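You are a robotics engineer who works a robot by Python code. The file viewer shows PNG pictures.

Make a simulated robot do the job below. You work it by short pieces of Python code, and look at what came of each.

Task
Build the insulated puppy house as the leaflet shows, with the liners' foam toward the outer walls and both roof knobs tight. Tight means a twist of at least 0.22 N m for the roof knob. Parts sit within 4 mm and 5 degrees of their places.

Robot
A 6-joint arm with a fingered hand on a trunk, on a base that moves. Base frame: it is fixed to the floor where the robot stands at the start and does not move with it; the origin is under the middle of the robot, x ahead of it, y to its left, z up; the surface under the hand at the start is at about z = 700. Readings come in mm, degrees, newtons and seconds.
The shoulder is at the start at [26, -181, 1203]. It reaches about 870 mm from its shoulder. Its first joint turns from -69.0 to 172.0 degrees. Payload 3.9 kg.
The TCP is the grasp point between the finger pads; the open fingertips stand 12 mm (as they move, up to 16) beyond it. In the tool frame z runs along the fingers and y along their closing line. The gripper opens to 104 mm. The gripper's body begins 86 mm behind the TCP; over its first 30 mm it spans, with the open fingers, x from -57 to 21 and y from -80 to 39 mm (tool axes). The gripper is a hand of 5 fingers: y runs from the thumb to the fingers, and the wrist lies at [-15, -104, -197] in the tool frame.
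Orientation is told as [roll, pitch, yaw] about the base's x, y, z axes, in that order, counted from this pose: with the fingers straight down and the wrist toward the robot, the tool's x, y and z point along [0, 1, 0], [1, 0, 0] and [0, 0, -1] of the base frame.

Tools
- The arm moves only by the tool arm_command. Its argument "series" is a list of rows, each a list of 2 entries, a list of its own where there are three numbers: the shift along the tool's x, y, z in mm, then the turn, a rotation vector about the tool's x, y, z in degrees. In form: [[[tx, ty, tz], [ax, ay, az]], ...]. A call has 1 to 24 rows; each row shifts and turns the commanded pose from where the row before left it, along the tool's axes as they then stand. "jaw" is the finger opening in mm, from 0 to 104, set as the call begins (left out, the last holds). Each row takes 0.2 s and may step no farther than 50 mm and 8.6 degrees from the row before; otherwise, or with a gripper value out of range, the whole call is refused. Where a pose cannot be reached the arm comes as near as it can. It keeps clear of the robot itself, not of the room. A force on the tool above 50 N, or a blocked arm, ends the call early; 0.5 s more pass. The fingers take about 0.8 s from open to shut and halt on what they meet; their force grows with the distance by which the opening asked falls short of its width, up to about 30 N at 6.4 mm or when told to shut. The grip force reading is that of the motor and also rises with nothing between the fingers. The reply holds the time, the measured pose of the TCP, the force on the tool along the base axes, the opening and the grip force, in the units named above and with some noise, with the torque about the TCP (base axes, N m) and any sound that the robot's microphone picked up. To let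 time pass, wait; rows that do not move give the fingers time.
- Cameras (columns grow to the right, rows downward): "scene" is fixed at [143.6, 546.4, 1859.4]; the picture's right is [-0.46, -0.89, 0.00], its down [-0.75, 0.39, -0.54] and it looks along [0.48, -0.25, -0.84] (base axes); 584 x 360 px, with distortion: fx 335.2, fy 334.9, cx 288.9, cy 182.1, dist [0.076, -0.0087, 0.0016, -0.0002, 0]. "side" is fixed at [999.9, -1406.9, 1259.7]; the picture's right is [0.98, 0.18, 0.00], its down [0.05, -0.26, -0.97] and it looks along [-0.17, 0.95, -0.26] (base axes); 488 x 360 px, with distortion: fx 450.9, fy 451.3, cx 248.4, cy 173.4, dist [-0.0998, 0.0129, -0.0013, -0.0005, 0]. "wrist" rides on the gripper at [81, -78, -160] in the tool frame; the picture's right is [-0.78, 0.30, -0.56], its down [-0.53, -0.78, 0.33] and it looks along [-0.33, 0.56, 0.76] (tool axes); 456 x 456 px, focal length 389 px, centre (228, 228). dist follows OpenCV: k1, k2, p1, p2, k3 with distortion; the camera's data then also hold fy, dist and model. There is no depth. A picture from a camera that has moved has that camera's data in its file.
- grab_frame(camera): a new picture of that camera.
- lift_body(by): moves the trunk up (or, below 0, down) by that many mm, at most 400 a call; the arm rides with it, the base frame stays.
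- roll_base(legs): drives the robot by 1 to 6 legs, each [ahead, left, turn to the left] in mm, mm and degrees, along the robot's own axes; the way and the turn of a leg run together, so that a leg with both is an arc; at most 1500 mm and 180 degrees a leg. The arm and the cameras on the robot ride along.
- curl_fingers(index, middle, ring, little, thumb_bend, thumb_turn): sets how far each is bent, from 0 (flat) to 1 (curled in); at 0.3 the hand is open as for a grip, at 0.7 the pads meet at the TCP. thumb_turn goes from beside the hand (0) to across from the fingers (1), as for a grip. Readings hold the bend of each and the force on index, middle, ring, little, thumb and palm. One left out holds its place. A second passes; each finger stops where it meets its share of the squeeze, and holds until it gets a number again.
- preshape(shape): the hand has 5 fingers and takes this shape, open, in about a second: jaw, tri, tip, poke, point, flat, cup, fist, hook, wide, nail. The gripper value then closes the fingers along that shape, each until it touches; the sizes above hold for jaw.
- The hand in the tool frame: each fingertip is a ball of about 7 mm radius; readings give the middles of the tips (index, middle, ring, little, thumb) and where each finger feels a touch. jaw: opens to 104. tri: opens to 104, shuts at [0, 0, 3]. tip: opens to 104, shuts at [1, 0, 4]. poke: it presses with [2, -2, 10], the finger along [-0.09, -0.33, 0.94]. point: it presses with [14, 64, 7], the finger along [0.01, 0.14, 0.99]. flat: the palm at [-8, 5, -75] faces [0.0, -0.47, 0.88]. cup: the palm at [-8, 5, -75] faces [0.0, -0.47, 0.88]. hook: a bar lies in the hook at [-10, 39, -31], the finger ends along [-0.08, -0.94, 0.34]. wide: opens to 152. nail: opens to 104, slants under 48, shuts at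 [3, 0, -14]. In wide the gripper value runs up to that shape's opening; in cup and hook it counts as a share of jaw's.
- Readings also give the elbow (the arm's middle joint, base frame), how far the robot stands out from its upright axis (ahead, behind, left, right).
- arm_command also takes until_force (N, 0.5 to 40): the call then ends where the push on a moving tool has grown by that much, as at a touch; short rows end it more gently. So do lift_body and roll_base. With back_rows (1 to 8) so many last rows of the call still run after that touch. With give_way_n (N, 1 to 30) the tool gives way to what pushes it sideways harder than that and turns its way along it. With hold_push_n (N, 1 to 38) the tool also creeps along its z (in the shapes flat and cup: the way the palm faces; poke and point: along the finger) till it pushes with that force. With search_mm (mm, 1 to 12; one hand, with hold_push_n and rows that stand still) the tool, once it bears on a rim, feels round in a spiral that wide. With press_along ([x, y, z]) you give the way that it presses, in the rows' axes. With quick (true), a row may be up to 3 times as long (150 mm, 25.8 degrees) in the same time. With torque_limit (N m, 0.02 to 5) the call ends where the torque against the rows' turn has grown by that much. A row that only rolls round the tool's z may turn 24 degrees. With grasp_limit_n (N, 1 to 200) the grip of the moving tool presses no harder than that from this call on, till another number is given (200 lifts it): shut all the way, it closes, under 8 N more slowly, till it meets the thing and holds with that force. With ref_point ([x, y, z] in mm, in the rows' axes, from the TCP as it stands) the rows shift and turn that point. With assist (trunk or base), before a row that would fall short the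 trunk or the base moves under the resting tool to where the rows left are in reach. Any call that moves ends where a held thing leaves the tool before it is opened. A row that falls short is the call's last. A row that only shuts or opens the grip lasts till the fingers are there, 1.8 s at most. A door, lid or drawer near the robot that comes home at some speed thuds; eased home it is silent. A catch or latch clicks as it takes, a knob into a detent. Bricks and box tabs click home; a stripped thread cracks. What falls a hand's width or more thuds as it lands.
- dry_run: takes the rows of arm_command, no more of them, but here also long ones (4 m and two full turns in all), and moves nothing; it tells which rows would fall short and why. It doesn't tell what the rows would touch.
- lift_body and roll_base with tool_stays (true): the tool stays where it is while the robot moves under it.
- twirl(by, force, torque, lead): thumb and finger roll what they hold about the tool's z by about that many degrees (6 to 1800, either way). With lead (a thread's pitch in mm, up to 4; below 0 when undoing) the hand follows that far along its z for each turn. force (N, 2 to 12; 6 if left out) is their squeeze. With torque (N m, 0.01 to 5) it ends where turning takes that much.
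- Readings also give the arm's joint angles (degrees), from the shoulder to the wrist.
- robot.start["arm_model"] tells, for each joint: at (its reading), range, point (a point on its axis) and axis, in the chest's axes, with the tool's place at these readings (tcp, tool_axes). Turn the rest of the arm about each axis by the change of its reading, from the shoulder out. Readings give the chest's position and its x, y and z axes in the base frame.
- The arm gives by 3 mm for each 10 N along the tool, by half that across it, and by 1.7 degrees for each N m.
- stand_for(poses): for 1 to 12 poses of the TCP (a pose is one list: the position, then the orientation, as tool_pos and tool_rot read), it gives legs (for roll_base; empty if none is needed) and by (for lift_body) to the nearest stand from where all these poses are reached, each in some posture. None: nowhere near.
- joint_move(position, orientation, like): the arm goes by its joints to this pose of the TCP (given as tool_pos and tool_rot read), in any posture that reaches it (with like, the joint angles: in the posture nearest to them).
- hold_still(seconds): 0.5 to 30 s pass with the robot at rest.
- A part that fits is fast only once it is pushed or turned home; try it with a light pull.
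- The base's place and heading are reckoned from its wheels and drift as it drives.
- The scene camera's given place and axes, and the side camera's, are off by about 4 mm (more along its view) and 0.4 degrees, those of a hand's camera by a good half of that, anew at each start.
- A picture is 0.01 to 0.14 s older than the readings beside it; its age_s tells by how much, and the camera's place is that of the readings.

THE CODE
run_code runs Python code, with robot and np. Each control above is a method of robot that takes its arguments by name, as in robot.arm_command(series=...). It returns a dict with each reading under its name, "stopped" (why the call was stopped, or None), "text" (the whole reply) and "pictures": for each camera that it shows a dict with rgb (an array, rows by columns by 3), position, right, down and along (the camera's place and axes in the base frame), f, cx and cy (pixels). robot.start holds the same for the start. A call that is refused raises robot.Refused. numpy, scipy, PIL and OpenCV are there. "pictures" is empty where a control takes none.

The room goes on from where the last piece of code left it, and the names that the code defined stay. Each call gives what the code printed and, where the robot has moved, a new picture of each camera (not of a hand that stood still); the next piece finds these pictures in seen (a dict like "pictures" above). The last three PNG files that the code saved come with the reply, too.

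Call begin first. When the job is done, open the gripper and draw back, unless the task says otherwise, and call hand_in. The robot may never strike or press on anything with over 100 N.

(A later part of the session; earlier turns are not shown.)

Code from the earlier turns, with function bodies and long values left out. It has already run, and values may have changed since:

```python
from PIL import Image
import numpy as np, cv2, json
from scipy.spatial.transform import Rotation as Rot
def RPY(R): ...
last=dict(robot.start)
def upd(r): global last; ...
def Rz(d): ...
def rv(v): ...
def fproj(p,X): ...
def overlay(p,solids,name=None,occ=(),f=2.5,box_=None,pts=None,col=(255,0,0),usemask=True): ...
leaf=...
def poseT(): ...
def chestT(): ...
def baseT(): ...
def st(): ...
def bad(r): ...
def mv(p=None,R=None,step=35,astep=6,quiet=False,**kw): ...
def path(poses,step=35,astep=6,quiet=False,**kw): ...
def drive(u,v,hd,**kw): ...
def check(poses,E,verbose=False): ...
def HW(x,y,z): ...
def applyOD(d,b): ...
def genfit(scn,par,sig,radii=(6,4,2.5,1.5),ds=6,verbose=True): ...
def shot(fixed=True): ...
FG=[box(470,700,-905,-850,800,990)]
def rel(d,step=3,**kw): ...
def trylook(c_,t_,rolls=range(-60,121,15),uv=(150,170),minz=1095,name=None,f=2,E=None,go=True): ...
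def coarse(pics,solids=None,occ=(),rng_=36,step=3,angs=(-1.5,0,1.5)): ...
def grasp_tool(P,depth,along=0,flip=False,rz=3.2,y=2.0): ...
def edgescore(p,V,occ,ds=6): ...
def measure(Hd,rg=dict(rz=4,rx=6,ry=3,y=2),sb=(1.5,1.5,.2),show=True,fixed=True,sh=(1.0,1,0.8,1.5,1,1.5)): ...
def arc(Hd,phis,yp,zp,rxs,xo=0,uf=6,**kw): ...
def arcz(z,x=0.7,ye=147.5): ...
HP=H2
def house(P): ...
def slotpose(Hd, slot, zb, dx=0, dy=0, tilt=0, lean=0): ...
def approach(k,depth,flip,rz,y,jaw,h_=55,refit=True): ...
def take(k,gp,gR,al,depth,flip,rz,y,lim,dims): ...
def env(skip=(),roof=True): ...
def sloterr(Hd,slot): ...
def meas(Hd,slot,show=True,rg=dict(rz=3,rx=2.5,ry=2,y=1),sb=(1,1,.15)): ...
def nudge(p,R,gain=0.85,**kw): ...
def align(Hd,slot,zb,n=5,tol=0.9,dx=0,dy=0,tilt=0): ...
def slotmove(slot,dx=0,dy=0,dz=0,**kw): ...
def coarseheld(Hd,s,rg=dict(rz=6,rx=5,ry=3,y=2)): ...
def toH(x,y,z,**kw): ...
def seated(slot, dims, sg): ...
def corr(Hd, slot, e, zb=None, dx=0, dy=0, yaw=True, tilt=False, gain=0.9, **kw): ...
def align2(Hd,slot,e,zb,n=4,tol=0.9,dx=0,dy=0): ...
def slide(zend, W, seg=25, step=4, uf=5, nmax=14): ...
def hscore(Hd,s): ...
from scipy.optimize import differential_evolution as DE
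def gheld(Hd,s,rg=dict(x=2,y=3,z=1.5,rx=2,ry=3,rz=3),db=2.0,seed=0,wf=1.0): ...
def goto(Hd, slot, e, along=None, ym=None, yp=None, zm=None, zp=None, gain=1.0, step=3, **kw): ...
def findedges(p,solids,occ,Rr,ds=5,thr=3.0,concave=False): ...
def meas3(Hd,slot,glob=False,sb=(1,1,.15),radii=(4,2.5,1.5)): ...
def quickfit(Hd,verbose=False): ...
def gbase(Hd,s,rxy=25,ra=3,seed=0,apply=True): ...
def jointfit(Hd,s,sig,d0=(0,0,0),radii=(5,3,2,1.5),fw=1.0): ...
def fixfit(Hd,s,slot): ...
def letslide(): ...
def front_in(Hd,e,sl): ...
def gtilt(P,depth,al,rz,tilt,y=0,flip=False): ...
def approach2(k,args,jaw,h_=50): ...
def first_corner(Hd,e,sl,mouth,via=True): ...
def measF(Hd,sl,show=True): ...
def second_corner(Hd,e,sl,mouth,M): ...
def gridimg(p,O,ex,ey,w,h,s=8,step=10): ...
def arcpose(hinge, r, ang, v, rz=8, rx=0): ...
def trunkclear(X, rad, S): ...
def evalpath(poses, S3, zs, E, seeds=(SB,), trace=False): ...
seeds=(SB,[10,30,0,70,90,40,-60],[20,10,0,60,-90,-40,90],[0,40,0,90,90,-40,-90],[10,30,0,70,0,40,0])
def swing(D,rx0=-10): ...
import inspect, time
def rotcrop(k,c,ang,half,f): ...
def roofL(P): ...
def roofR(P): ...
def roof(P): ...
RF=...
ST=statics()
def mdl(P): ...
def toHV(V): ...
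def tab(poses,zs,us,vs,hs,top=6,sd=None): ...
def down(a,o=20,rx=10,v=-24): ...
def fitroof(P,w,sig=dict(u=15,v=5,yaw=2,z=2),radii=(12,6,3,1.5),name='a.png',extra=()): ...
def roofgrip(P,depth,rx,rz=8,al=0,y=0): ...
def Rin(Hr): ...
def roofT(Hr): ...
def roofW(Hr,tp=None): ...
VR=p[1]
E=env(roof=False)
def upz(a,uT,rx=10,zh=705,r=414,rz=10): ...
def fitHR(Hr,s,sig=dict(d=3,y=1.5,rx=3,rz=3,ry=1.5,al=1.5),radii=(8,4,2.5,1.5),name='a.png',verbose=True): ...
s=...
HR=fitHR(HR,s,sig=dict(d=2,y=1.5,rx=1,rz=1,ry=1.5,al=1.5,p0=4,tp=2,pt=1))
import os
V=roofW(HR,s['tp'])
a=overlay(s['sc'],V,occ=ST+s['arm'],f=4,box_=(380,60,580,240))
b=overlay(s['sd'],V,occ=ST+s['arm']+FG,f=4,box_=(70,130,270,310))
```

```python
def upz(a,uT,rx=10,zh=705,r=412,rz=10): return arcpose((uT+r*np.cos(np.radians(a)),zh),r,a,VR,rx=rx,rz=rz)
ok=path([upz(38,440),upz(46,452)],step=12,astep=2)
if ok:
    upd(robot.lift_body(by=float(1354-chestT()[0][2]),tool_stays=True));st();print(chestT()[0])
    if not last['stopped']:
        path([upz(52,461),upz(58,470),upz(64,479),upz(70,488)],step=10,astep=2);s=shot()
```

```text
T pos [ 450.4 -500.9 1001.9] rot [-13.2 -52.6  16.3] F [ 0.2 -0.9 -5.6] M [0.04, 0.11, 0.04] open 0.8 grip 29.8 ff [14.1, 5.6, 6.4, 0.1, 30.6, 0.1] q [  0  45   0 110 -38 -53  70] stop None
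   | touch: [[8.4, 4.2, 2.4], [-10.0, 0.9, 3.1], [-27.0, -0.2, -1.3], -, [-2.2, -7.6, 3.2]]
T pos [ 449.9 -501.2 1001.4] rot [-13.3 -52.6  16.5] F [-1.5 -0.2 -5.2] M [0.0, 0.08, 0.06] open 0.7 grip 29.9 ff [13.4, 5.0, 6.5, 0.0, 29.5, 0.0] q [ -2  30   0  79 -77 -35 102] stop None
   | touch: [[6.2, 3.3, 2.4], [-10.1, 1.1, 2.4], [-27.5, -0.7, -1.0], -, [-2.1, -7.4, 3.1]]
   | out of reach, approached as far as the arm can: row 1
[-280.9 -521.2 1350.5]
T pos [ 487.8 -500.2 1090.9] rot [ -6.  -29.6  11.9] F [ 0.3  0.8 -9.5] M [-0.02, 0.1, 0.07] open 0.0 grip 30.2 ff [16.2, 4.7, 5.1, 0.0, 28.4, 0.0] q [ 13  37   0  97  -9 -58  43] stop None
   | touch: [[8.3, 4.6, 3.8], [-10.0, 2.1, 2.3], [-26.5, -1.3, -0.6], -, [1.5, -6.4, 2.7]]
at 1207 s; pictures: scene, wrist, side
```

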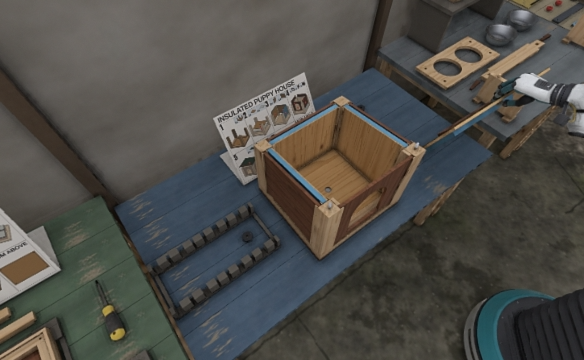

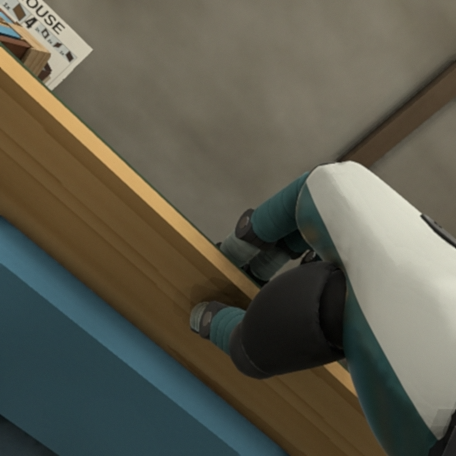

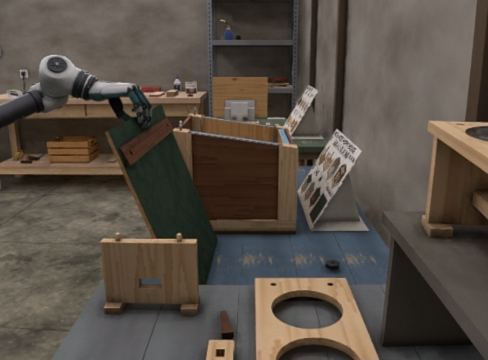

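```python
HR=fitHR(HR,s,sig=dict(d=2,y=1.5,rx=1.5,rz=1.5,ry=1.5,al=1.5),name='b.png');print(roofW(HR,s['tp'])[0][:4])
```

```text
d=24.17(0.1) y=0.07(0.1) rx=9.89(0.0) rz=11.95(0.0) ry=-0.77(0.1) al=0.90(0.7)
  n/med: [(139, 0.18), (484, 0.29), (520, 0.24)]
[[ 469.1 -722.6 1112. ]
 [ 621.3 -726.8  699.2]
 [ 634.4 -283.   699.5]
 [ 482.2 -278.8 1112.3]]
at 1207 s; pictures: none, as the robot has not moved
```

```python
def upz(a,uT,rx=10,zh=703,r=414,rz=11): return arcpose((uT+r*np.cos(np.radians(a)),zh),r,a,VR,rx=rx,rz=rz)
path([upz(76,500),upz(81,511),upz(85,521),upz(88,530),upz(90,536),upz(90,536,zh=715)],step=5,astep=2)
upd(robot.hold_still(seconds=0.8));s1=shot();t1=last['time_s']
upd(robot.hold_still(seconds=4));st();s2=shot();t2=last['time_s'];print(t1,t2)
```

```text
T pos [ 535.9 -501.4 1129.3] rot [-1.7 -9.9 10.6] F [ -0.6   0.1 -11.5] M [0.0, 0.05, -0.01] open 0.3 grip 30.2 ff [16.4, 6.2, 5.6, 0.0, 28.5, 0.0] q [ 39  37   0  78  12 -76  22] stop None
   | touch: [[7.4, 5.0, 4.7], [-8.3, 1.2, 4.5], [-27.1, -1.4, 0.0], -, [0.0, -6.4, 3.2]]
T pos [ 536.3 -501.5 1129.6] rot [-1.7 -9.9 10.6] F [ -0.4  -0.6 -11.7] M [0.03, 0.02, -0.03] open 0.3 grip 29.3 ff [15.9, 5.7, 5.9, 0.0, 28.1, 0.1] q [ 39  37   0  78  12 -76  22] stop None
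   | mean force: [0.09, 0.0, -11.6]
   | touch: [[7.9, 3.7, 3.6], [-8.8, 0.9, 4.2], [-26.8, -1.6, -0.1], -, [-0.4, -6.1, 3.7]]
1212.4 1216.4
at 1216 s; pictures: scene, wrist, side
```

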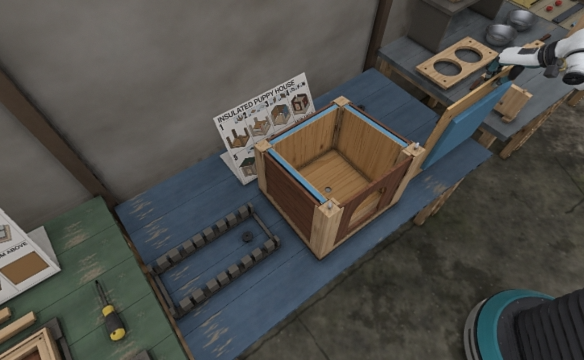

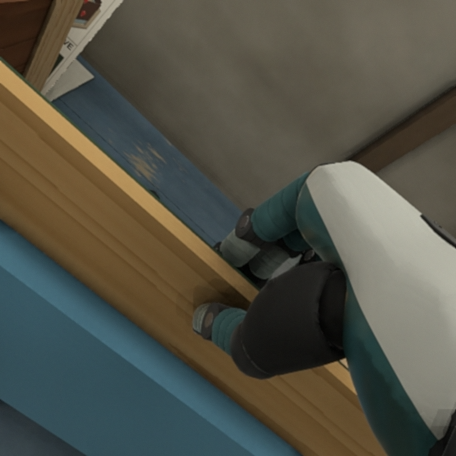

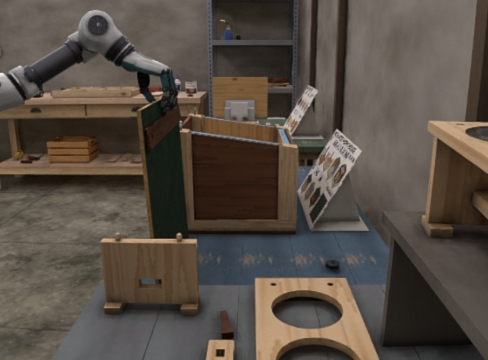

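```python
H1=fitHR(HR,s1,sig=dict(d=3,y=1.5,rx=2,rz=3,ry=2,al=1.5),name=None);H2=fitHR(H1,s2,sig=dict(d=3,y=1.5,rx=2,rz=3,ry=2,al=1.5),name='a.png');print(roofW(H2,s2['tp'])[0][:4])
Image.fromarray(np.clip(128+2*(s1['w']['rgb'].astype(int)-s2['w']['rgb'].astype(int)),0,255).astype(np.uint8)).save('c.png')
```

```text
d=22.65(0.2) y=1.28(0.1) rx=7.96(0.0) rz=9.98(0.0) ry=-0.22(0.1) al=2.44(0.7)
  n/med: [(131, 0.15), (544, 0.36), (436, 0.24)]
d=23.01(0.1) y=0.56(0.1) rx=7.89(0.0) rz=9.69(0.0) ry=-0.20(0.1) al=2.16(0.7)
  n/med: [(131, 0.15), (551, 0.34), (436, 0.24)]
[[ 534.9 -725.5 1153.3]
 [ 551.4 -726.8  713.6]
 [ 545.5 -282.8  712.1]
 [ 528.9 -281.6 1151.8]]
at 1216 s; pictures: c.png
```

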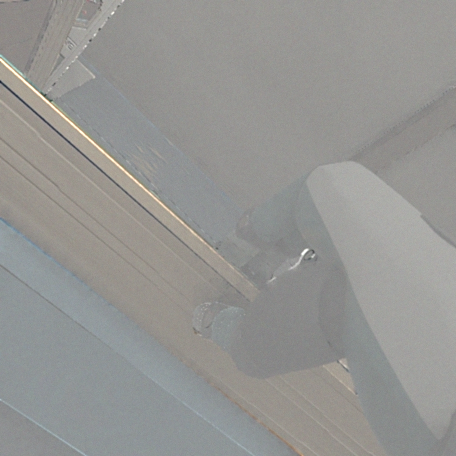

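```python
HR=H2
def down(a,o=20,rx=9,v=-23.3,rz=10): return arcpose((892,981),417-o,a,v,rx=rx,rz=rz)
hi=arcpose((895,1055),417,90,-24,rx=9,rz=10)
for S in [(90,-24,45),(70,-40,45),(60,-24,45),(80,-70,45)]:
    print(S,evalpath([hi,down(90,45),down(80,45),down(70,40),down(62,35)],[S],[1351]*5,E,seeds=[seeds[0]]))
for S in [(-170,-24,45),(-200,-24,45),(-170,-40,45),(-140,-24,45)]:
    print(S,evalpath([down(66,35),down(50,25),down(30),down(8)],[S],[1351]*4,E,seeds=[seeds[0]]))
check([arcpose((536,1055),417,90,VR,rx=9,rz=10)],E)
```

```text
(90, -24, 45) (array([9.1]), array([9.1]), array([31.5]))
(70, -40, 45) (array([-99.]), array([-99.]), array([284.8]))
(60, -24, 45) (array([-99.]), array([-99.]), array([293.8]))
(80, -70, 45) (array([-10.5]), array([-10.5]), array([282.]))
(-170, -24, 45) (array([22.]), array([30.2]), array([49.6]))
(-200, -24, 45) (array([19.4]), array([19.4]), array([50.1]))
(-170, -40, 45) (array([21.3]), array([31.]), array([41.6]))
(-140, -24, 45) (array([21.4]), array([33.3]), array([41.7]))
check: margin 19 err 0.0 clear 304 ('post-1-1', 14) qend [104.  26.   0.  34. -12. -91.   1.]
at 1216 s; pictures: none, as the robot has not moved
```

```python
tg=arcpose((528,1055),417,90,VR,rx=9,rz=10)
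if mv(*tg,step=22):
    b=baseT();p=poseT()[0];drive(b[0]+897-p[0],b[1]-23.3-p[1],b[2]);upd(robot.hold_still(seconds=0.6));s=shot();st()
```

```text
T pos [ 529.2 -501.3 1473. ] rot [-1.8 -8.6 10.4] F [ -0.7  -0.2 -10.4] M [0.0, 0.02, -0.03] open 0.6 grip 30.1 ff [15.6, 5.6, 5.9, 0.0, 27.6, 0.1] q [102  26   0  40 -11 -94   0] stop None
   | touch: [[7.4, 3.6, 3.5], [-10.2, 1.7, 4.2], [-25.7, -1.4, 0.1], -, [-0.7, -5.8, 2.8]]
T pos [ 880.1  -49.  1473.1] rot [-1.7 -8.6 10.2] F [  0.1   0.9 -10.7] M [0.1, 0.02, 0.05] open 1.3 grip 29.9 ff [16.1, 6.0, 5.1, 0.0, 27.8, 0.0] q [102  26   0  39 -11 -94   0] stop None
   | touch: [[5.7, 4.1, 3.5], [-9.3, 1.5, 3.5], [-27.3, -3.0, -1.4], -, [-0.9, -6.0, 2.7]]
base [ 82.1 -47.   44.4]
T pos [ 881.5  -50.1 1473.5] rot [-1.8 -8.5 10.1] F [ -0.6  -0.2 -12.6] M [0.01, 0.08, 0.0] open 1.2 grip 30.0 ff [16.9, 5.6, 5.6, 0.1, 28.5, 0.0] q [102  26   0  39 -12 -94   0] stop None
   | mean force: [0.35, -0.03, -11.54]
   | touch: [[6.3, 4.3, 3.1], [-9.5, 0.8, 2.5], [-25.3, -2.6, -1.3], -, [-1.4, -6.4, 2.9]]
at 1227 s; pictures: scene, wrist, side
```

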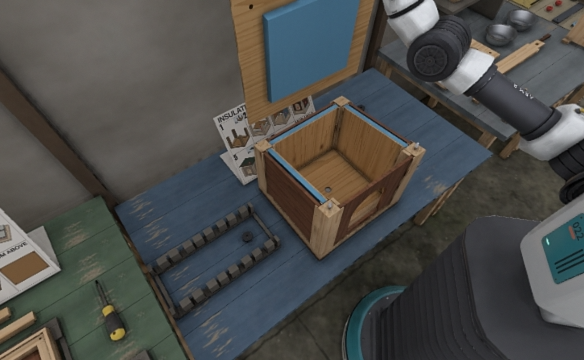

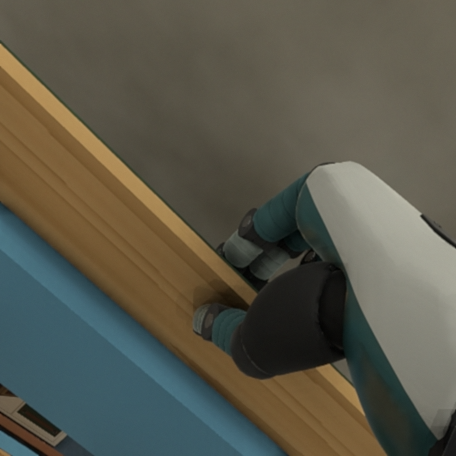

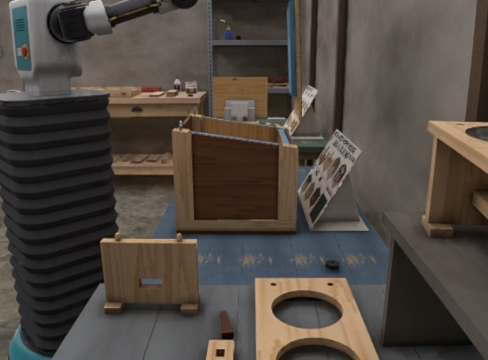

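```python
def tpadj(tp,q):
    p,R=tp;return p+[q['du'],q['dv'],q.get('dz',0)],Rz(q['da'])@R
def fitAll(Hr,s,sig,radii=(6,4,2.5,1.5),name='a.png',glob=None,verbose=True,ww=1):
    tp=s['tp'];Hr={**dict(du=0,dv=0,da=0,dz=0),**Hr}
    if glob:
        V0=roofW(Hr,tpadj(tp,Hr));fs=[[edgescore(s['sc'],V,ST+leaf+s['arm']+[X for j,X in enumerate(V0) if j!=i]),edgescore(s['sd'],V,ST+leaf+s['arm']+FG+[X for j,X in enumerate(V0) if j!=i])] for i,V in enumerate(V0)];ks=list(glob)
        def sc_(x):
            q={**Hr,**dict(zip(ks,x))};Vs=roofW(q,tpadj(tp,q));return -sum(f(V) for V,ff in zip(Vs,fs) for f in ff)
        r=DE(sc_,[(Hr[k]-glob[k],Hr[k]+glob[k]) for k in ks],seed=0,maxiter=40,popsize=15,polish=False);Hr={**Hr,**dict(zip(ks,r.x))};print('glob',dict(zip(ks,r.x.round(1))),round(r.fun))
    def scn(q):
        V=roofW(q,tpadj(tp,q));return [(s['w'],roofW(q,tp),[],ww),(s['sc'],V,ST+leaf+s['arm'],1),(s['sd'],V,ST+leaf+s['arm']+FG,1)]
    q=genfit(scn,Hr,sig,radii,ds=4,verbose=verbose)
    if name:
        o=scn(q);cs=[]
        for pc,sv,oc_,_ in o[1:]:
            u,v=fproj(pc,sv[0]).mean(0);u=int(np.clip(u,100,pc['rgb'].shape[1]-100));v=int(np.clip(v,100,260));cs.append(overlay(pc,sv,occ=oc_,f=4,box_=(u-100,v-100,u+100,v+100)))
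        Image.fromarray(np.hstack(cs)).save(name);overlay(o[0][0],o[0][1],'b.png',f=1.5)
    return q
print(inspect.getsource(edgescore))
Hq=fitHR(HR,{k:s[k] for k in('w','tp')},sig=dict(d=1,y=1.5,rx=3,rz=3,ry=1),name=None)
Hq=fitAll(dict(Hq,p1=368),s,dict(du=5,dv=5,da=1,dz=2,d=1,y=1,rx=1,rz=1,ry=1,p0=3,p1=5,pw=3,tp=2,pt=1),glob=dict(du=25,dv=25,da=3,ry=2))
```

```text
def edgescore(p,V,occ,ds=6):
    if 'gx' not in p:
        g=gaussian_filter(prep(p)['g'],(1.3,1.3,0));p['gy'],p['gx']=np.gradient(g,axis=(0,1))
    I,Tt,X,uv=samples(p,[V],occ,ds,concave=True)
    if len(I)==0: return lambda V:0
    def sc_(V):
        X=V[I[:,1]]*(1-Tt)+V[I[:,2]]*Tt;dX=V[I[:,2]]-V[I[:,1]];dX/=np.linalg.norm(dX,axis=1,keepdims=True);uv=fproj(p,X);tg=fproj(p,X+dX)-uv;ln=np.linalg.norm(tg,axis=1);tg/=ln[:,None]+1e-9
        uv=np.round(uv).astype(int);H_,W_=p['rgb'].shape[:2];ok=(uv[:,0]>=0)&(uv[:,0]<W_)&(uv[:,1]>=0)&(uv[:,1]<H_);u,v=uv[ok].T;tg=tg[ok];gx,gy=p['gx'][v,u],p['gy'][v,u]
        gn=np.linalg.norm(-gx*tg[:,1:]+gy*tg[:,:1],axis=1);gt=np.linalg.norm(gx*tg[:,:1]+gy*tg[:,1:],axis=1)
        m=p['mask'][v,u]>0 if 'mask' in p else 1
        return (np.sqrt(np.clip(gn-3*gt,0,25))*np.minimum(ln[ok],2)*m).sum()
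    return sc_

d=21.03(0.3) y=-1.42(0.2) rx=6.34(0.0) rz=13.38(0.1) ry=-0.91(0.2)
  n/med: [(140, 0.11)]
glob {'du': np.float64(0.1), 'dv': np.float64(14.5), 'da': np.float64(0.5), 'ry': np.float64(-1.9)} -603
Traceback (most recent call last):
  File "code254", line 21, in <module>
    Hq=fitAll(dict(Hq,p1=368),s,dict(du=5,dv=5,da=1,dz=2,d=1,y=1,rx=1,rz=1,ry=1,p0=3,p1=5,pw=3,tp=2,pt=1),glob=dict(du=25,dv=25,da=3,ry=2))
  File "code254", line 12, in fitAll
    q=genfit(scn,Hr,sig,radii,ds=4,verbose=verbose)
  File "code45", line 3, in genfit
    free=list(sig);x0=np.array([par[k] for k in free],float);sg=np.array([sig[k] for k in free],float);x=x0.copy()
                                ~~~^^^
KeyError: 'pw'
at 1227 s; pictures: none, as the robot has not moved
```

```python
Hq=fitAll(dict(Hq,p1=368,pw=149),s,dict(du=5,dv=5,da=1,dz=2,d=1,y=1,rx=1,rz=1,ry=1,p0=3,p1=5,pw=3,tp=2,pt=1),glob=dict(du=25,dv=25,da=3,ry=2))
print(toHV(roofW(Hq,tpadj(s['tp'],Hq))[0])[:4])
```

```text
glob {'du': np.float64(0.1), 'dv': np.float64(14.5), 'da': np.float64(0.5), 'ry': np.float64(-1.9)} -603
du=-0.66(0.3) dv=12.14(0.3) da=0.52(0.1) dz=-1.27(0.7) d=22.19(0.5) y=-2.02(0.4) rx=5.80(0.0) rz=13.78(0.1) ry=-1.57(0.1) p0=90.72(1.0) p1=369.82(1.0) pw=147.29(0.9) tp=2.32(0.9) pt=17.73(0.2)
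  n/med: [(141, 0.18), (602, 0.15), (550, 0.3)]
[[ 162.3 -238.1 1498.9]
 [ 183.8 -249.3 1059.6]
 [ 211.3  193.7 1049.6]
 [ 189.8  204.9 1489. ]]
at 1227 s; pictures: a.png, b.png
```

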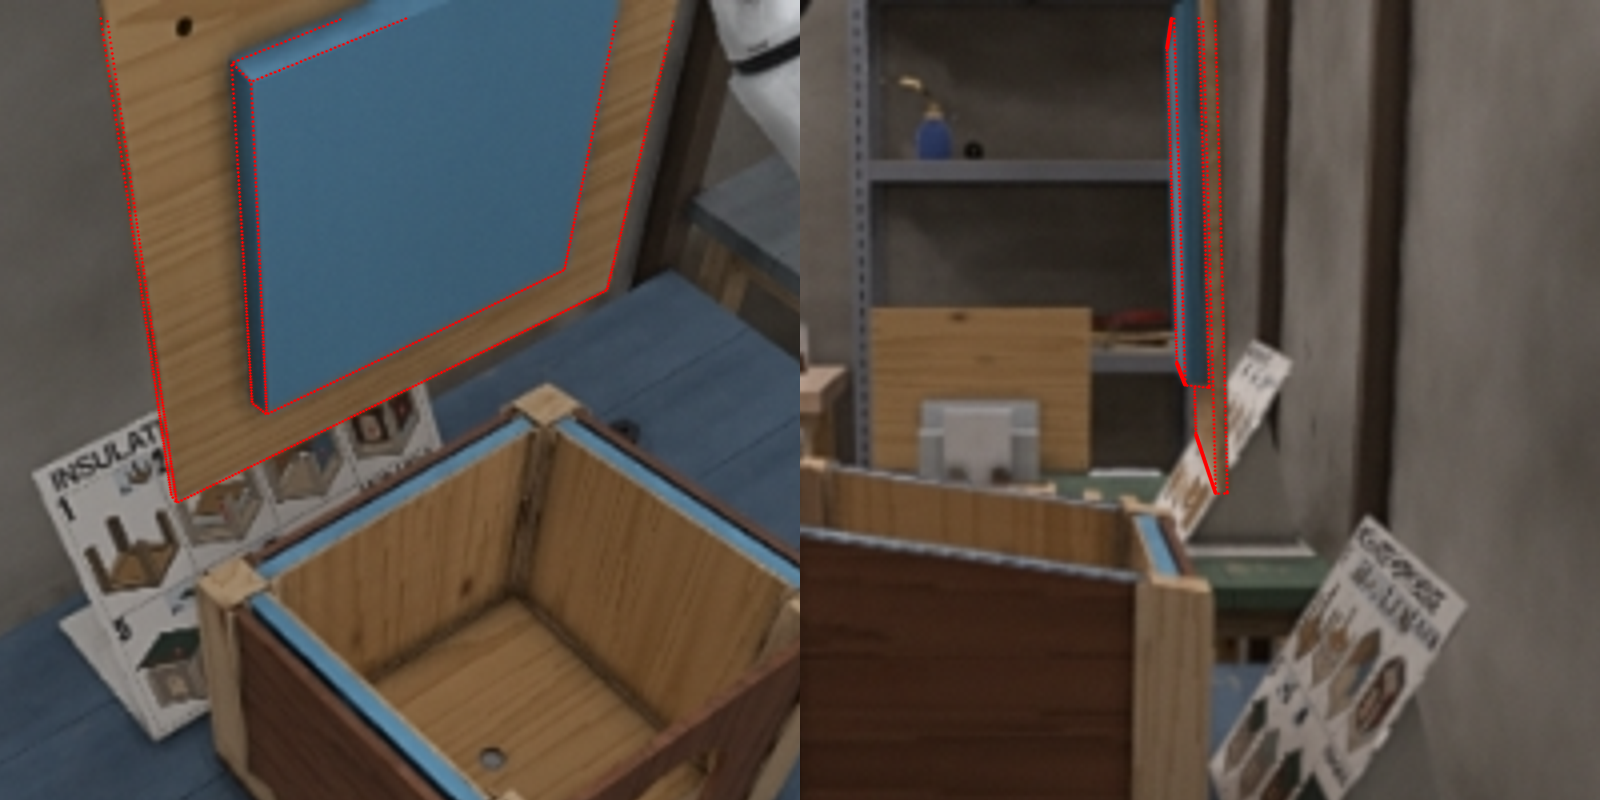

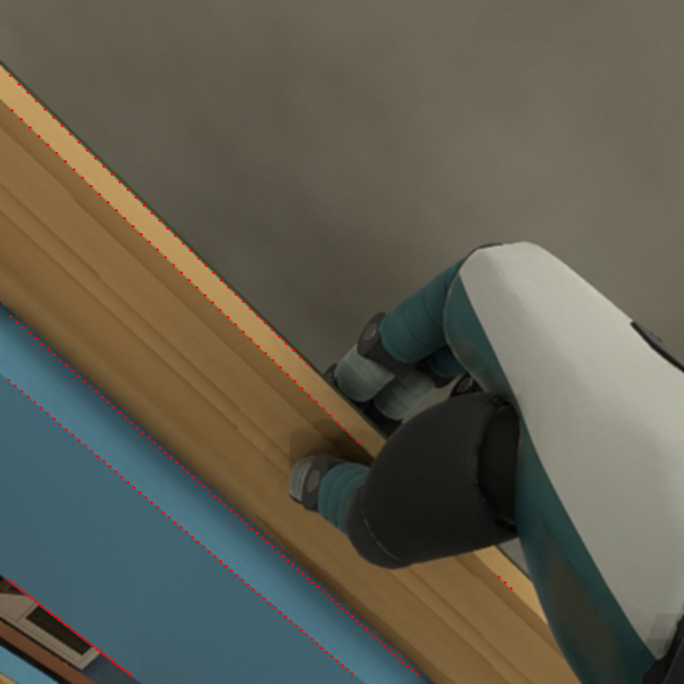

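```python
def applyfit(q,tp):
    b=baseT();b3=np.r_[b[:2],0];pc=np.r_[tp[0][:2],0];d=np.r_[((Rz(q['da'])@(b3-pc)+pc-b3)[:2]+[q['du'],q['dv']]),q['da']];applyOD(d,b);print('base',baseT())
    return dict(q,du=0,dv=0,da=0)
HR=applyfit(Hq,s['tp']);DZ=HR['dz']
RHo=Rz(HP['yaw'])
def roofpose(Hr,tp):
    p,R=tp;Rr=RHo.T@R@Rin(Hr);P=toHV((p+R@np.array([0,Hr['y'],0])+[0,0,Hr.get('dz',0)])[None])[0]-Rr@np.array([Hr['d'],Hr['al'],RF['th']/2])
    return P,Rr   # front-edge middle (underside) and axes in the house frame
def toolfor(Hr,P,Rr):
    R=RHo@Rr@Rin(Hr).T;c=HW(*(P+Rr@np.array([Hr['d'],Hr['al'],RF['th']/2])));return c-R@np.array([0,Hr['y'],0])-[0,0,Hr.get('dz',0)],R
FUL=np.array([190.4,0,977.1])
def hingepose(a,o,y=0):
    Rr=rv([0,a,0]);return FUL+[0,y,0]-Rr@np.array([440-o,0,0]),Rr
P,Rr=roofpose(HR,poseT());print(P,Rot.from_matrix(Rr).as_euler('ZYX',degrees=True),Rr.round(3))
Rr=rv([0,87.5,0]);t1=toolfor(HR,np.array([196,0,1470.]),Rr);t2=toolfor(HR,np.array([196,0,1372.]),Rr)
print(t1[0],RPY(t1[1]),t2[0]);check([t1,t2],E,verbose=True)
```

```text
base [ 81.5 -42.1  44.9]
[ 176.1  -16.6 1493.9] [-27.4  86.8 -23.9] [[ 0.   0.1  1. ]
 [-0.   1.  -0.1]
 [-1.  -0.   0.1]]
[ 900.4  -20.3 1449.6] [-0.5 -8.4 14. ] [ 900.4  -20.3 1351.6]
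[ 880.8  -37.9 1473.5] [-1.8 -8.5 10.6] [103.  26.   0.  36. -12. -92.   1.] 0 296 ('wall', 14)
[ 900.4  -20.3 1449.6] [-0.5 -8.4 14. ] [105.  26.   0.  28.  -9. -86.  -0.] 0 275 ('wall', 14)
[ 900.4  -20.3 1416.9] [-0.5 -8.4 14. ] [ 95.  27.   0.  41.  -5. -90.   1.] 0 275 ('wall', 14)
[ 900.4  -20.3 1384.2] [-0.5 -8.4 14. ] [ 87.  29.   0.  49.  -1. -91.   2.] 0 263 ('stud-1', 2)
[ 900.4  -20.3 1351.6] [-0.5 -8.4 14. ] [ 80.  30.   0.  56.   2. -92.   4.] 0 228 ('stud-1', 2)
check: margin 20 err 0.0 clear 228 ('stud-1', 2) qend [ 80.  30.   0.  56.   2. -92.   4.]
at 1227 s; pictures: none, as the robot has not moved
```

```python
if mv(*t1,step=8,astep=1,quiet=True) and mv(t2[0]+[0,0,55],t2[1],step=15,quiet=True):
    mv(*t2,step=5,until_force=4);s=shot()
```

```text
T pos [ 900.7  -21.7 1354.5] rot [-0.4 -8.4 13.9] F [  0.3  -0.4 -11.1] M [-0.04, 0.03, 0.03] open 0.6 grip 30.3 ff [16.4, 5.5, 5.6, 0.0, 28.0, 0.1] q [ 80  31   0  56   3 -92   4] stop None
   | touch: [[6.8, 4.3, 2.7], [-10.6, 1.5, 3.4], [-27.6, -1.3, -0.5], -, [-1.5, -5.8, 3.3]]
at 1233 s; pictures: scene, wrist, side
```

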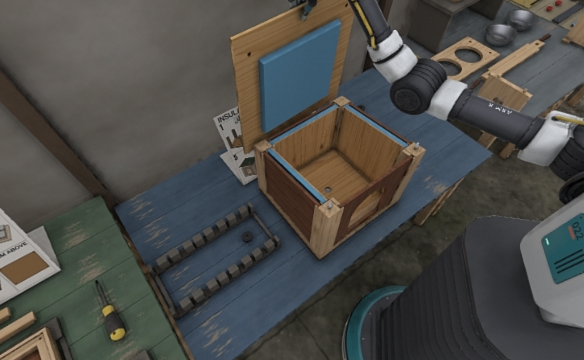

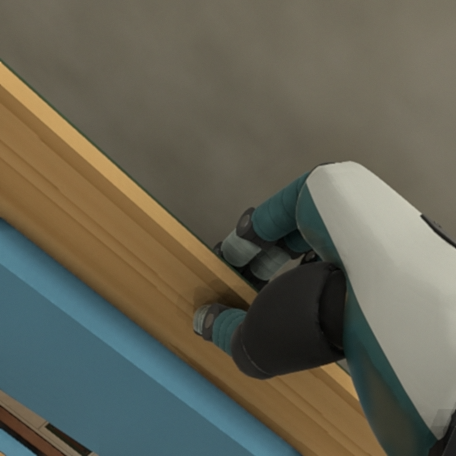

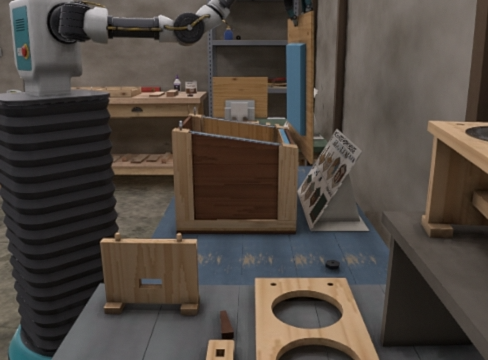

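```python
SG=dict(du=3,dv=3,da=.5,dz=1.5,d=1,y=1,rx=2,rz=2,ry=1.5)
def measR(Hr,s,glob=None,sig=SG,radii=(5,3,2,1.5)):
    q=fitHR(Hr,{k:s[k] for k in('w','tp')},sig=dict(d=1,y=1,rx=3,rz=3,ry=1),name=None,verbose=False)
    q=fitAll(q,s,sig,glob=glob,radii=radii);P,Rr=roofpose(q,tpadj(s['tp'],dict(q,dz=0)));rep(P,Rr);return q
def rep(P,Rr):
    a=np.degrees(np.arctan2(-Rr[2,0],Rr[0,0]));D=rv([0,a,0]).T@Rr;w_=Rot.from_matrix(D).as_rotvec(degrees=True)
    print('front',P.round(1),'rear',(P+Rr@[440,0,0]).round(1),'angle %.1f twist %.2f inplane %.2f'%(a,w_[0],w_[2]),'o %.1f gap %.1f'%(440-(FUL-P)@Rr[:,0],(P-FUL)@Rr[:,2]))
    print('holes',[(P+Rr@[60.9,y,0]).round(1) for y in(176,-176)])
Hq=measR(HR,s,glob=dict(du=5,dv=5,ry=1.5,rx=1))
```

```text
glob {'du': np.float64(0.8), 'dv': np.float64(3.3), 'ry': np.float64(-0.3), 'rx': np.float64(6.3)} -779
du=0.23(0.2) dv=2.25(0.2) da=-0.04(0.1) dz=-0.49(0.2) d=20.96(0.2) y=-1.13(0.1) rx=6.41(0.0) rz=9.94(0.0) ry=0.16(0.0)
  n/med: [(137, 0.09), (746, 0.15), (663, 0.19)]
front [ 197.8    0.3 1374.6] rear [211.9  10.6 935. ] angle 88.2 twist -3.75 inplane 1.34 o 43.1 gap 20.8
holes [array([ 188.1,  177.3, 1317.5]), array([ 211.4, -173.8, 1310. ])]
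at 1233 s; pictures: a.png, b.png
```

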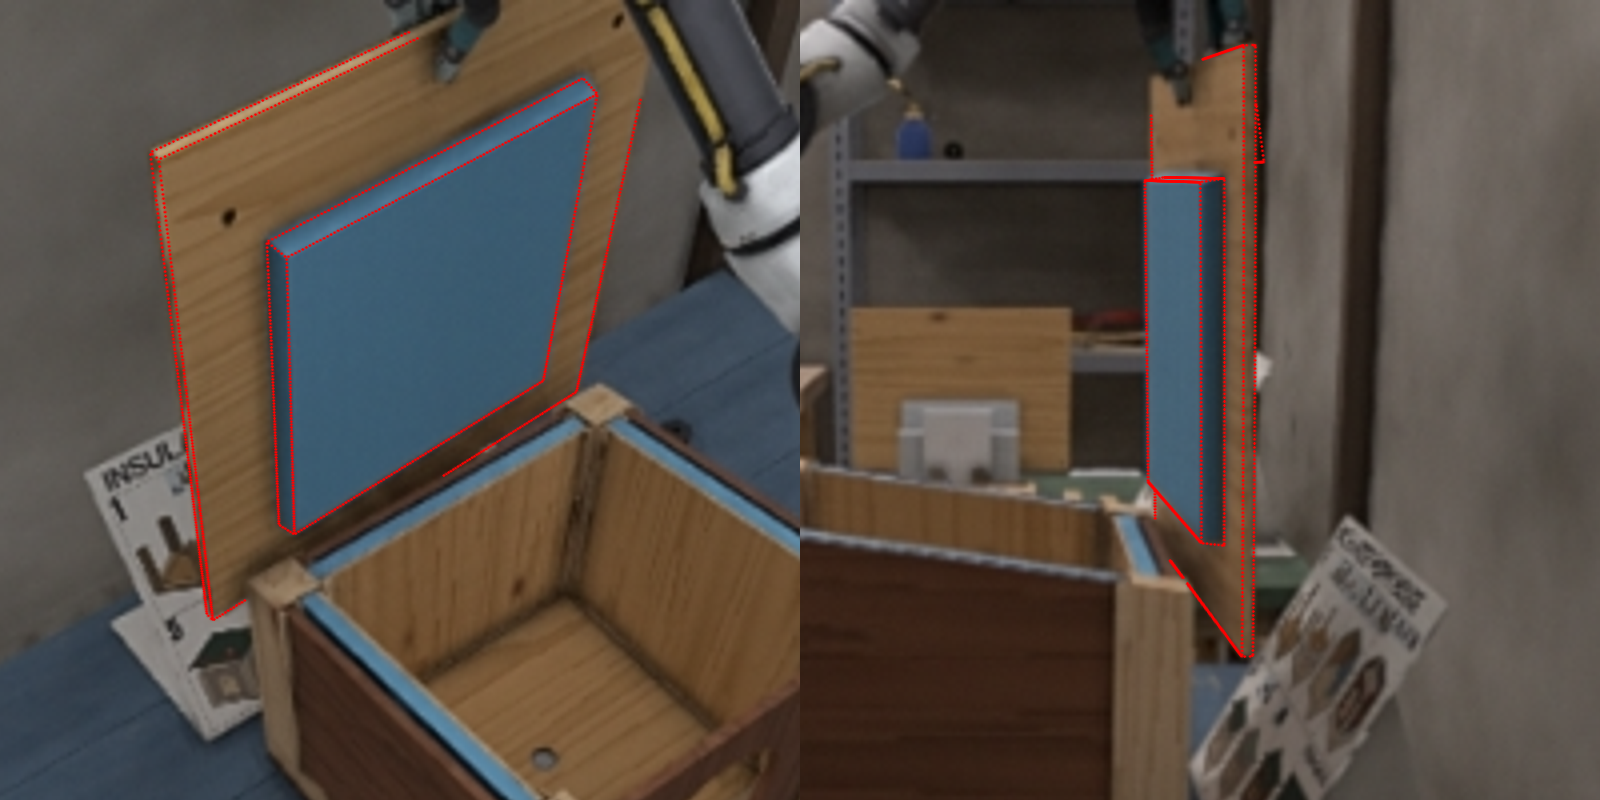

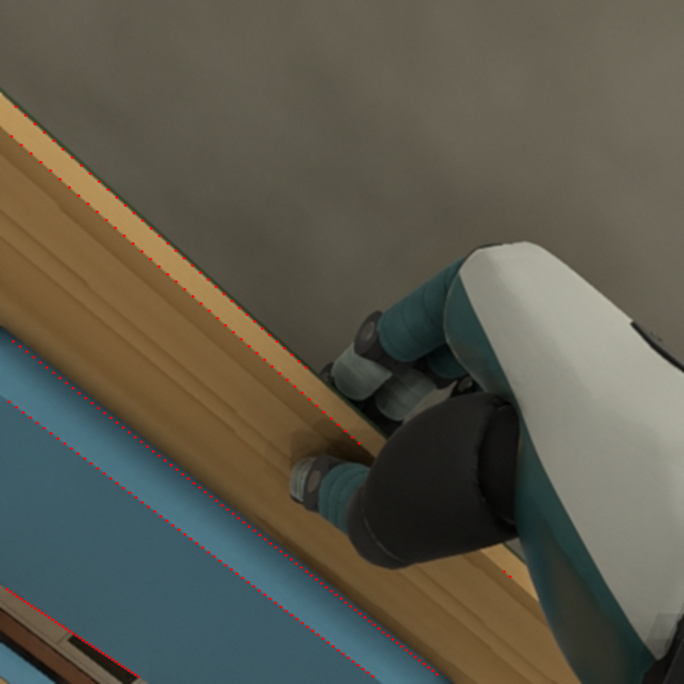

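```python
HR=applyfit(Hq,s['tp']);HR.update(rz=10,ry=-0.05)
t3=toolfor(HR,np.array([188,0,1372.]),rv([0,88.2,0]))
nudge(*t3,gain=1);s1=shot();upd(robot.hold_still(seconds=0.6));s2=shot();st()
```

```text
base [ 81.7 -39.2  44.9]
T pos [ 890.8  -17.8 1350.4] rot [-1.6 -8.4 10.2] F [ -0.3  -0.4 -11.1] M [0.02, 0.01, 0.0] open 0.6 grip 30.4 ff [16.1, 5.4, 5.7, 0.0, 28.1, 0.0] q [ 77  30   0  61  -1 -94   7] stop None
   | mean force: [-0.31, -0.08, -11.57]
   | touch: [[6.6, 4.4, 2.8], [-9.6, 1.0, 4.2], [-27.7, -0.9, -0.6], -, [-1.2, -5.9, 3.3]]
at 1235 s; pictures: scene, wrist, side
```

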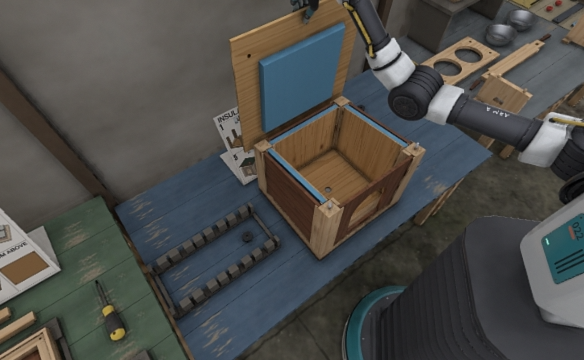

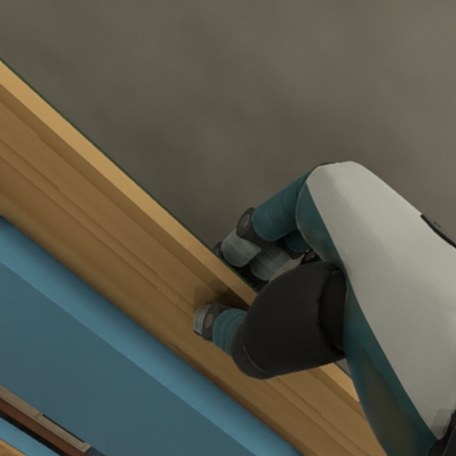

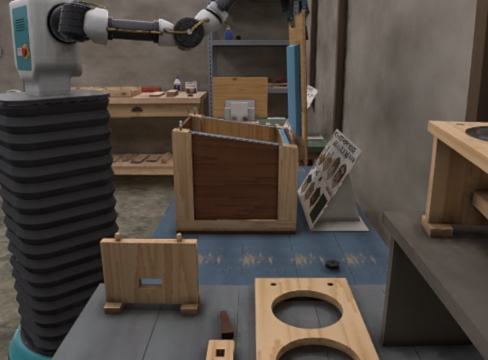

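```python
Hq=measR(HR,s1);Hq=measR(Hq,s2)
```

```text
du=0.42(0.2) dv=-2.30(0.2) da=-0.09(0.1) dz=0.14(0.3) d=20.63(0.2) y=-1.29(0.1) rx=5.71(0.0) rz=9.66(0.0) ry=0.77(0.1)
  n/med: [(140, 0.08), (665, 0.14), (690, 0.28)]
front [ 187.3    0.4 1370.6] rear [209.    5.1 931.2] angle 87.2 twist -0.12 inplane 0.62 o 46.8 gap 16.3
holes [array([ 189.8,  177. , 1311.7]), array([ 190.8, -175. , 1307.9])]
du=0.39(0.2) dv=-2.40(0.2) da=-0.06(0.1) dz=0.21(0.3) d=20.53(0.2) y=-1.29(0.1) rx=5.66(0.0) rz=9.75(0.0) ry=0.70(0.1)
  n/med: [(140, 0.08), (666, 0.17), (690, 0.29)]
front [ 187.3    0.2 1370.7] rear [209.5   4.5 931.3] angle 87.1 twist -0.05 inplane 0.56 o 46.8 gap 16.8
holes [array([ 190.2,  176.8, 1311.6]), array([ 190.7, -175.2, 1308.2])]
at 1235 s; pictures: a.png, b.png
```

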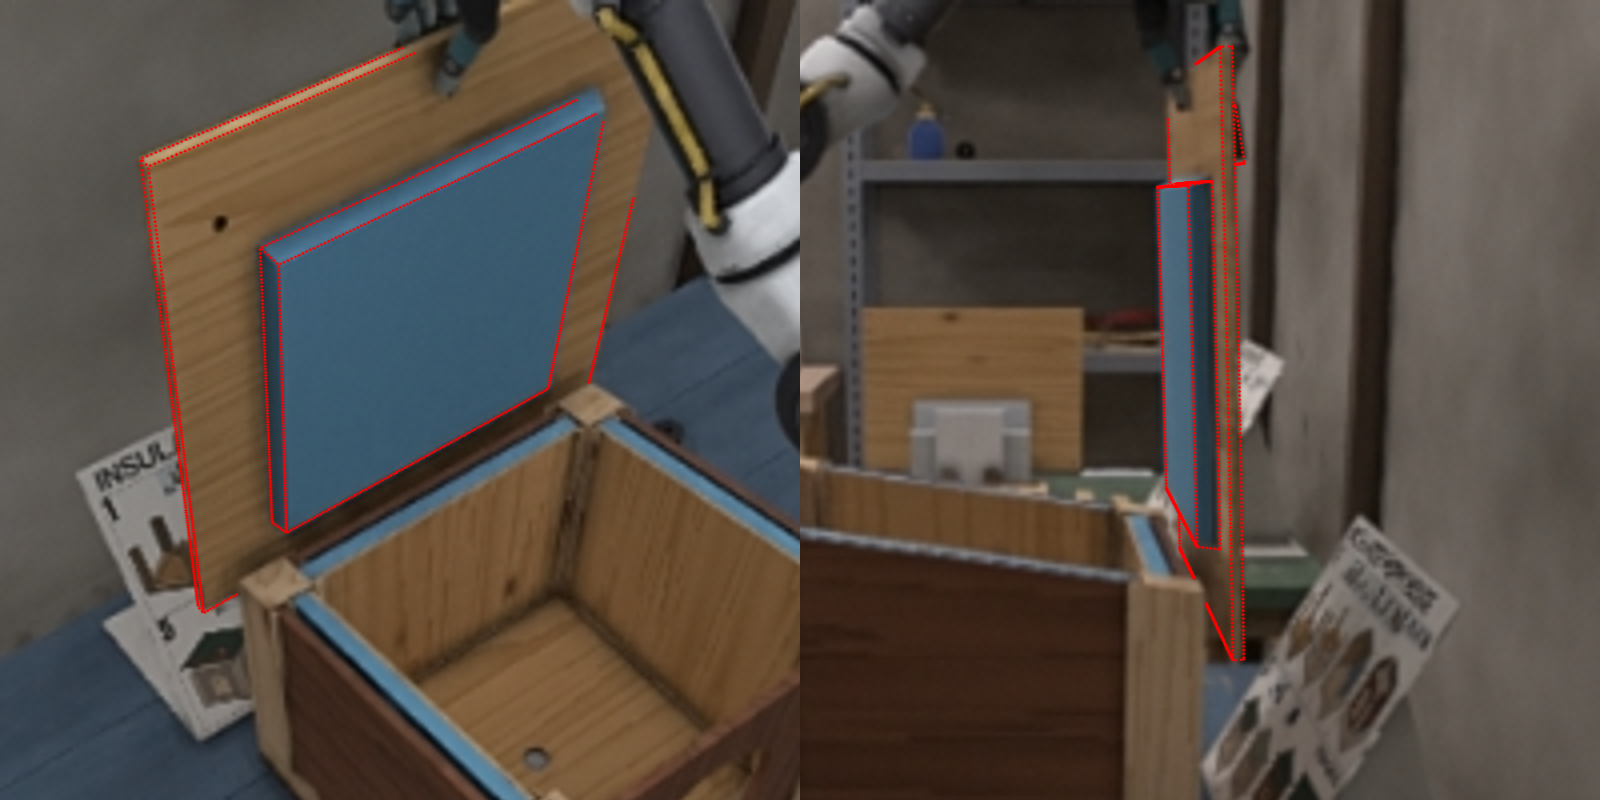

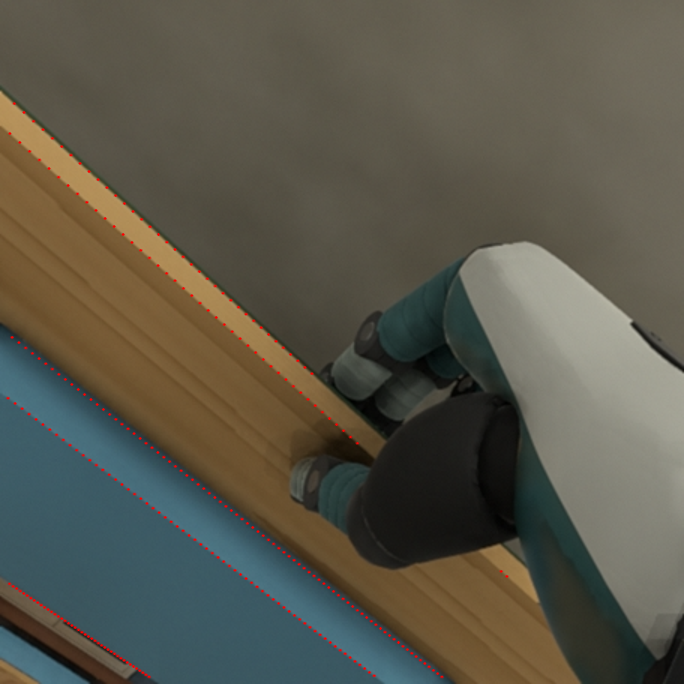

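```python
HR=applyfit(Hq,s2['tp']);HR.update(rx=6,ry=0.6,rz=9.8)
def hp(a,o,yf=0,rx=8):
    P,Rr=hingepose(a,o);P[1]+=yf;return toolfor(dict(HR,rx=rx),P,Rr)
ps=[toolfor(HR,np.array([180,-2.5,1370.]),rv([0,87.2,0])),hp(87,46,-2.5,6),hp(84,45,-2,7),hp(80,43,-1),hp(74,40),hp(68,38)]
if check(ps,E):
    path(ps[:2],step=4,astep=1,quiet=True);path(ps[2:],step=10,astep=2);s=shot()
```

```text
base [ 82.1 -40.8  44.8]
check: margin 11 err 0.0 clear 65 ('stud-1', 2) qend [  43.   32.    0.  119.   -4. -104.   20.]
T pos [ 750.9  -21.  1330.8] rot [ -6.5 -29.2  11.5] F [  1.    1.1 -10.4] M [0.01, 0.08, -0.01] open 0.6 grip 29.9 ff [16.0, 5.3, 5.7, 0.1, 29.1, 0.0] q [  42   32    0  119   -4 -104   20] stop None
   | touch: [[6.8, 3.8, 2.9], [-9.5, 1.5, 3.2], [-27.1, -1.5, -0.9], -, [-1.4, -5.9, 3.5]]
at 1240 s; pictures: scene, wrist, side
```

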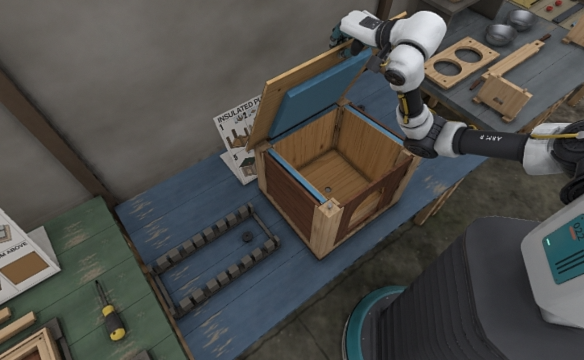

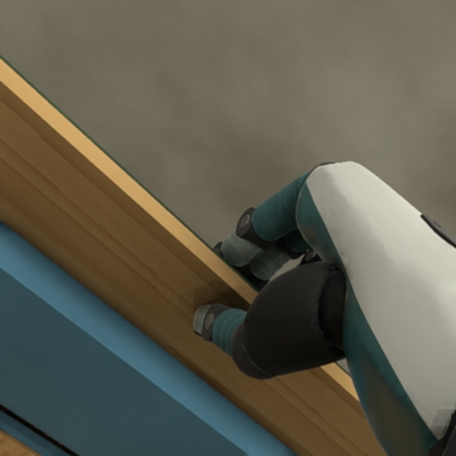

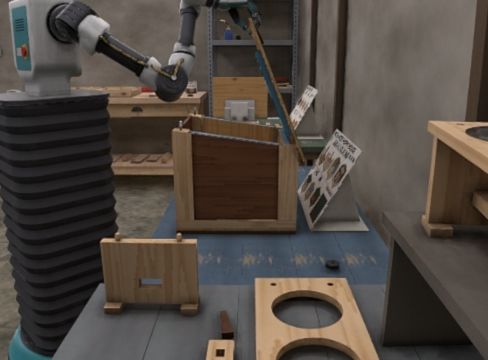

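```python
Hq=measR(dict(HR,rx=8),s,glob=dict(du=4,dv=4,ry=1.2,rx=1))
```

```text
glob {'du': np.float64(-2.2), 'dv': np.float64(1.2), 'ry': np.float64(1.3), 'rx': np.float64(7.7)} -558
du=1.31(0.3) dv=-0.90(0.3) da=-0.44(0.1) dz=-2.88(0.3) d=22.32(0.2) y=-1.78(0.1) rx=7.98(0.0) rz=9.61(0.1) ry=1.19(0.1)
  n/med: [(130, 0.16), (590, 0.15), (751, 0.35)]
front [  41.2   -0.9 1346.2] rear [205.   -0.2 937.8] angle 68.1 twist 0.27 inplane 0.09 o 41.9 gap -1.1
holes [array([  64.5,  175.2, 1290.3]), array([  63.2, -176.8, 1289.1])]
at 1240 s; pictures: a.png, b.png
```

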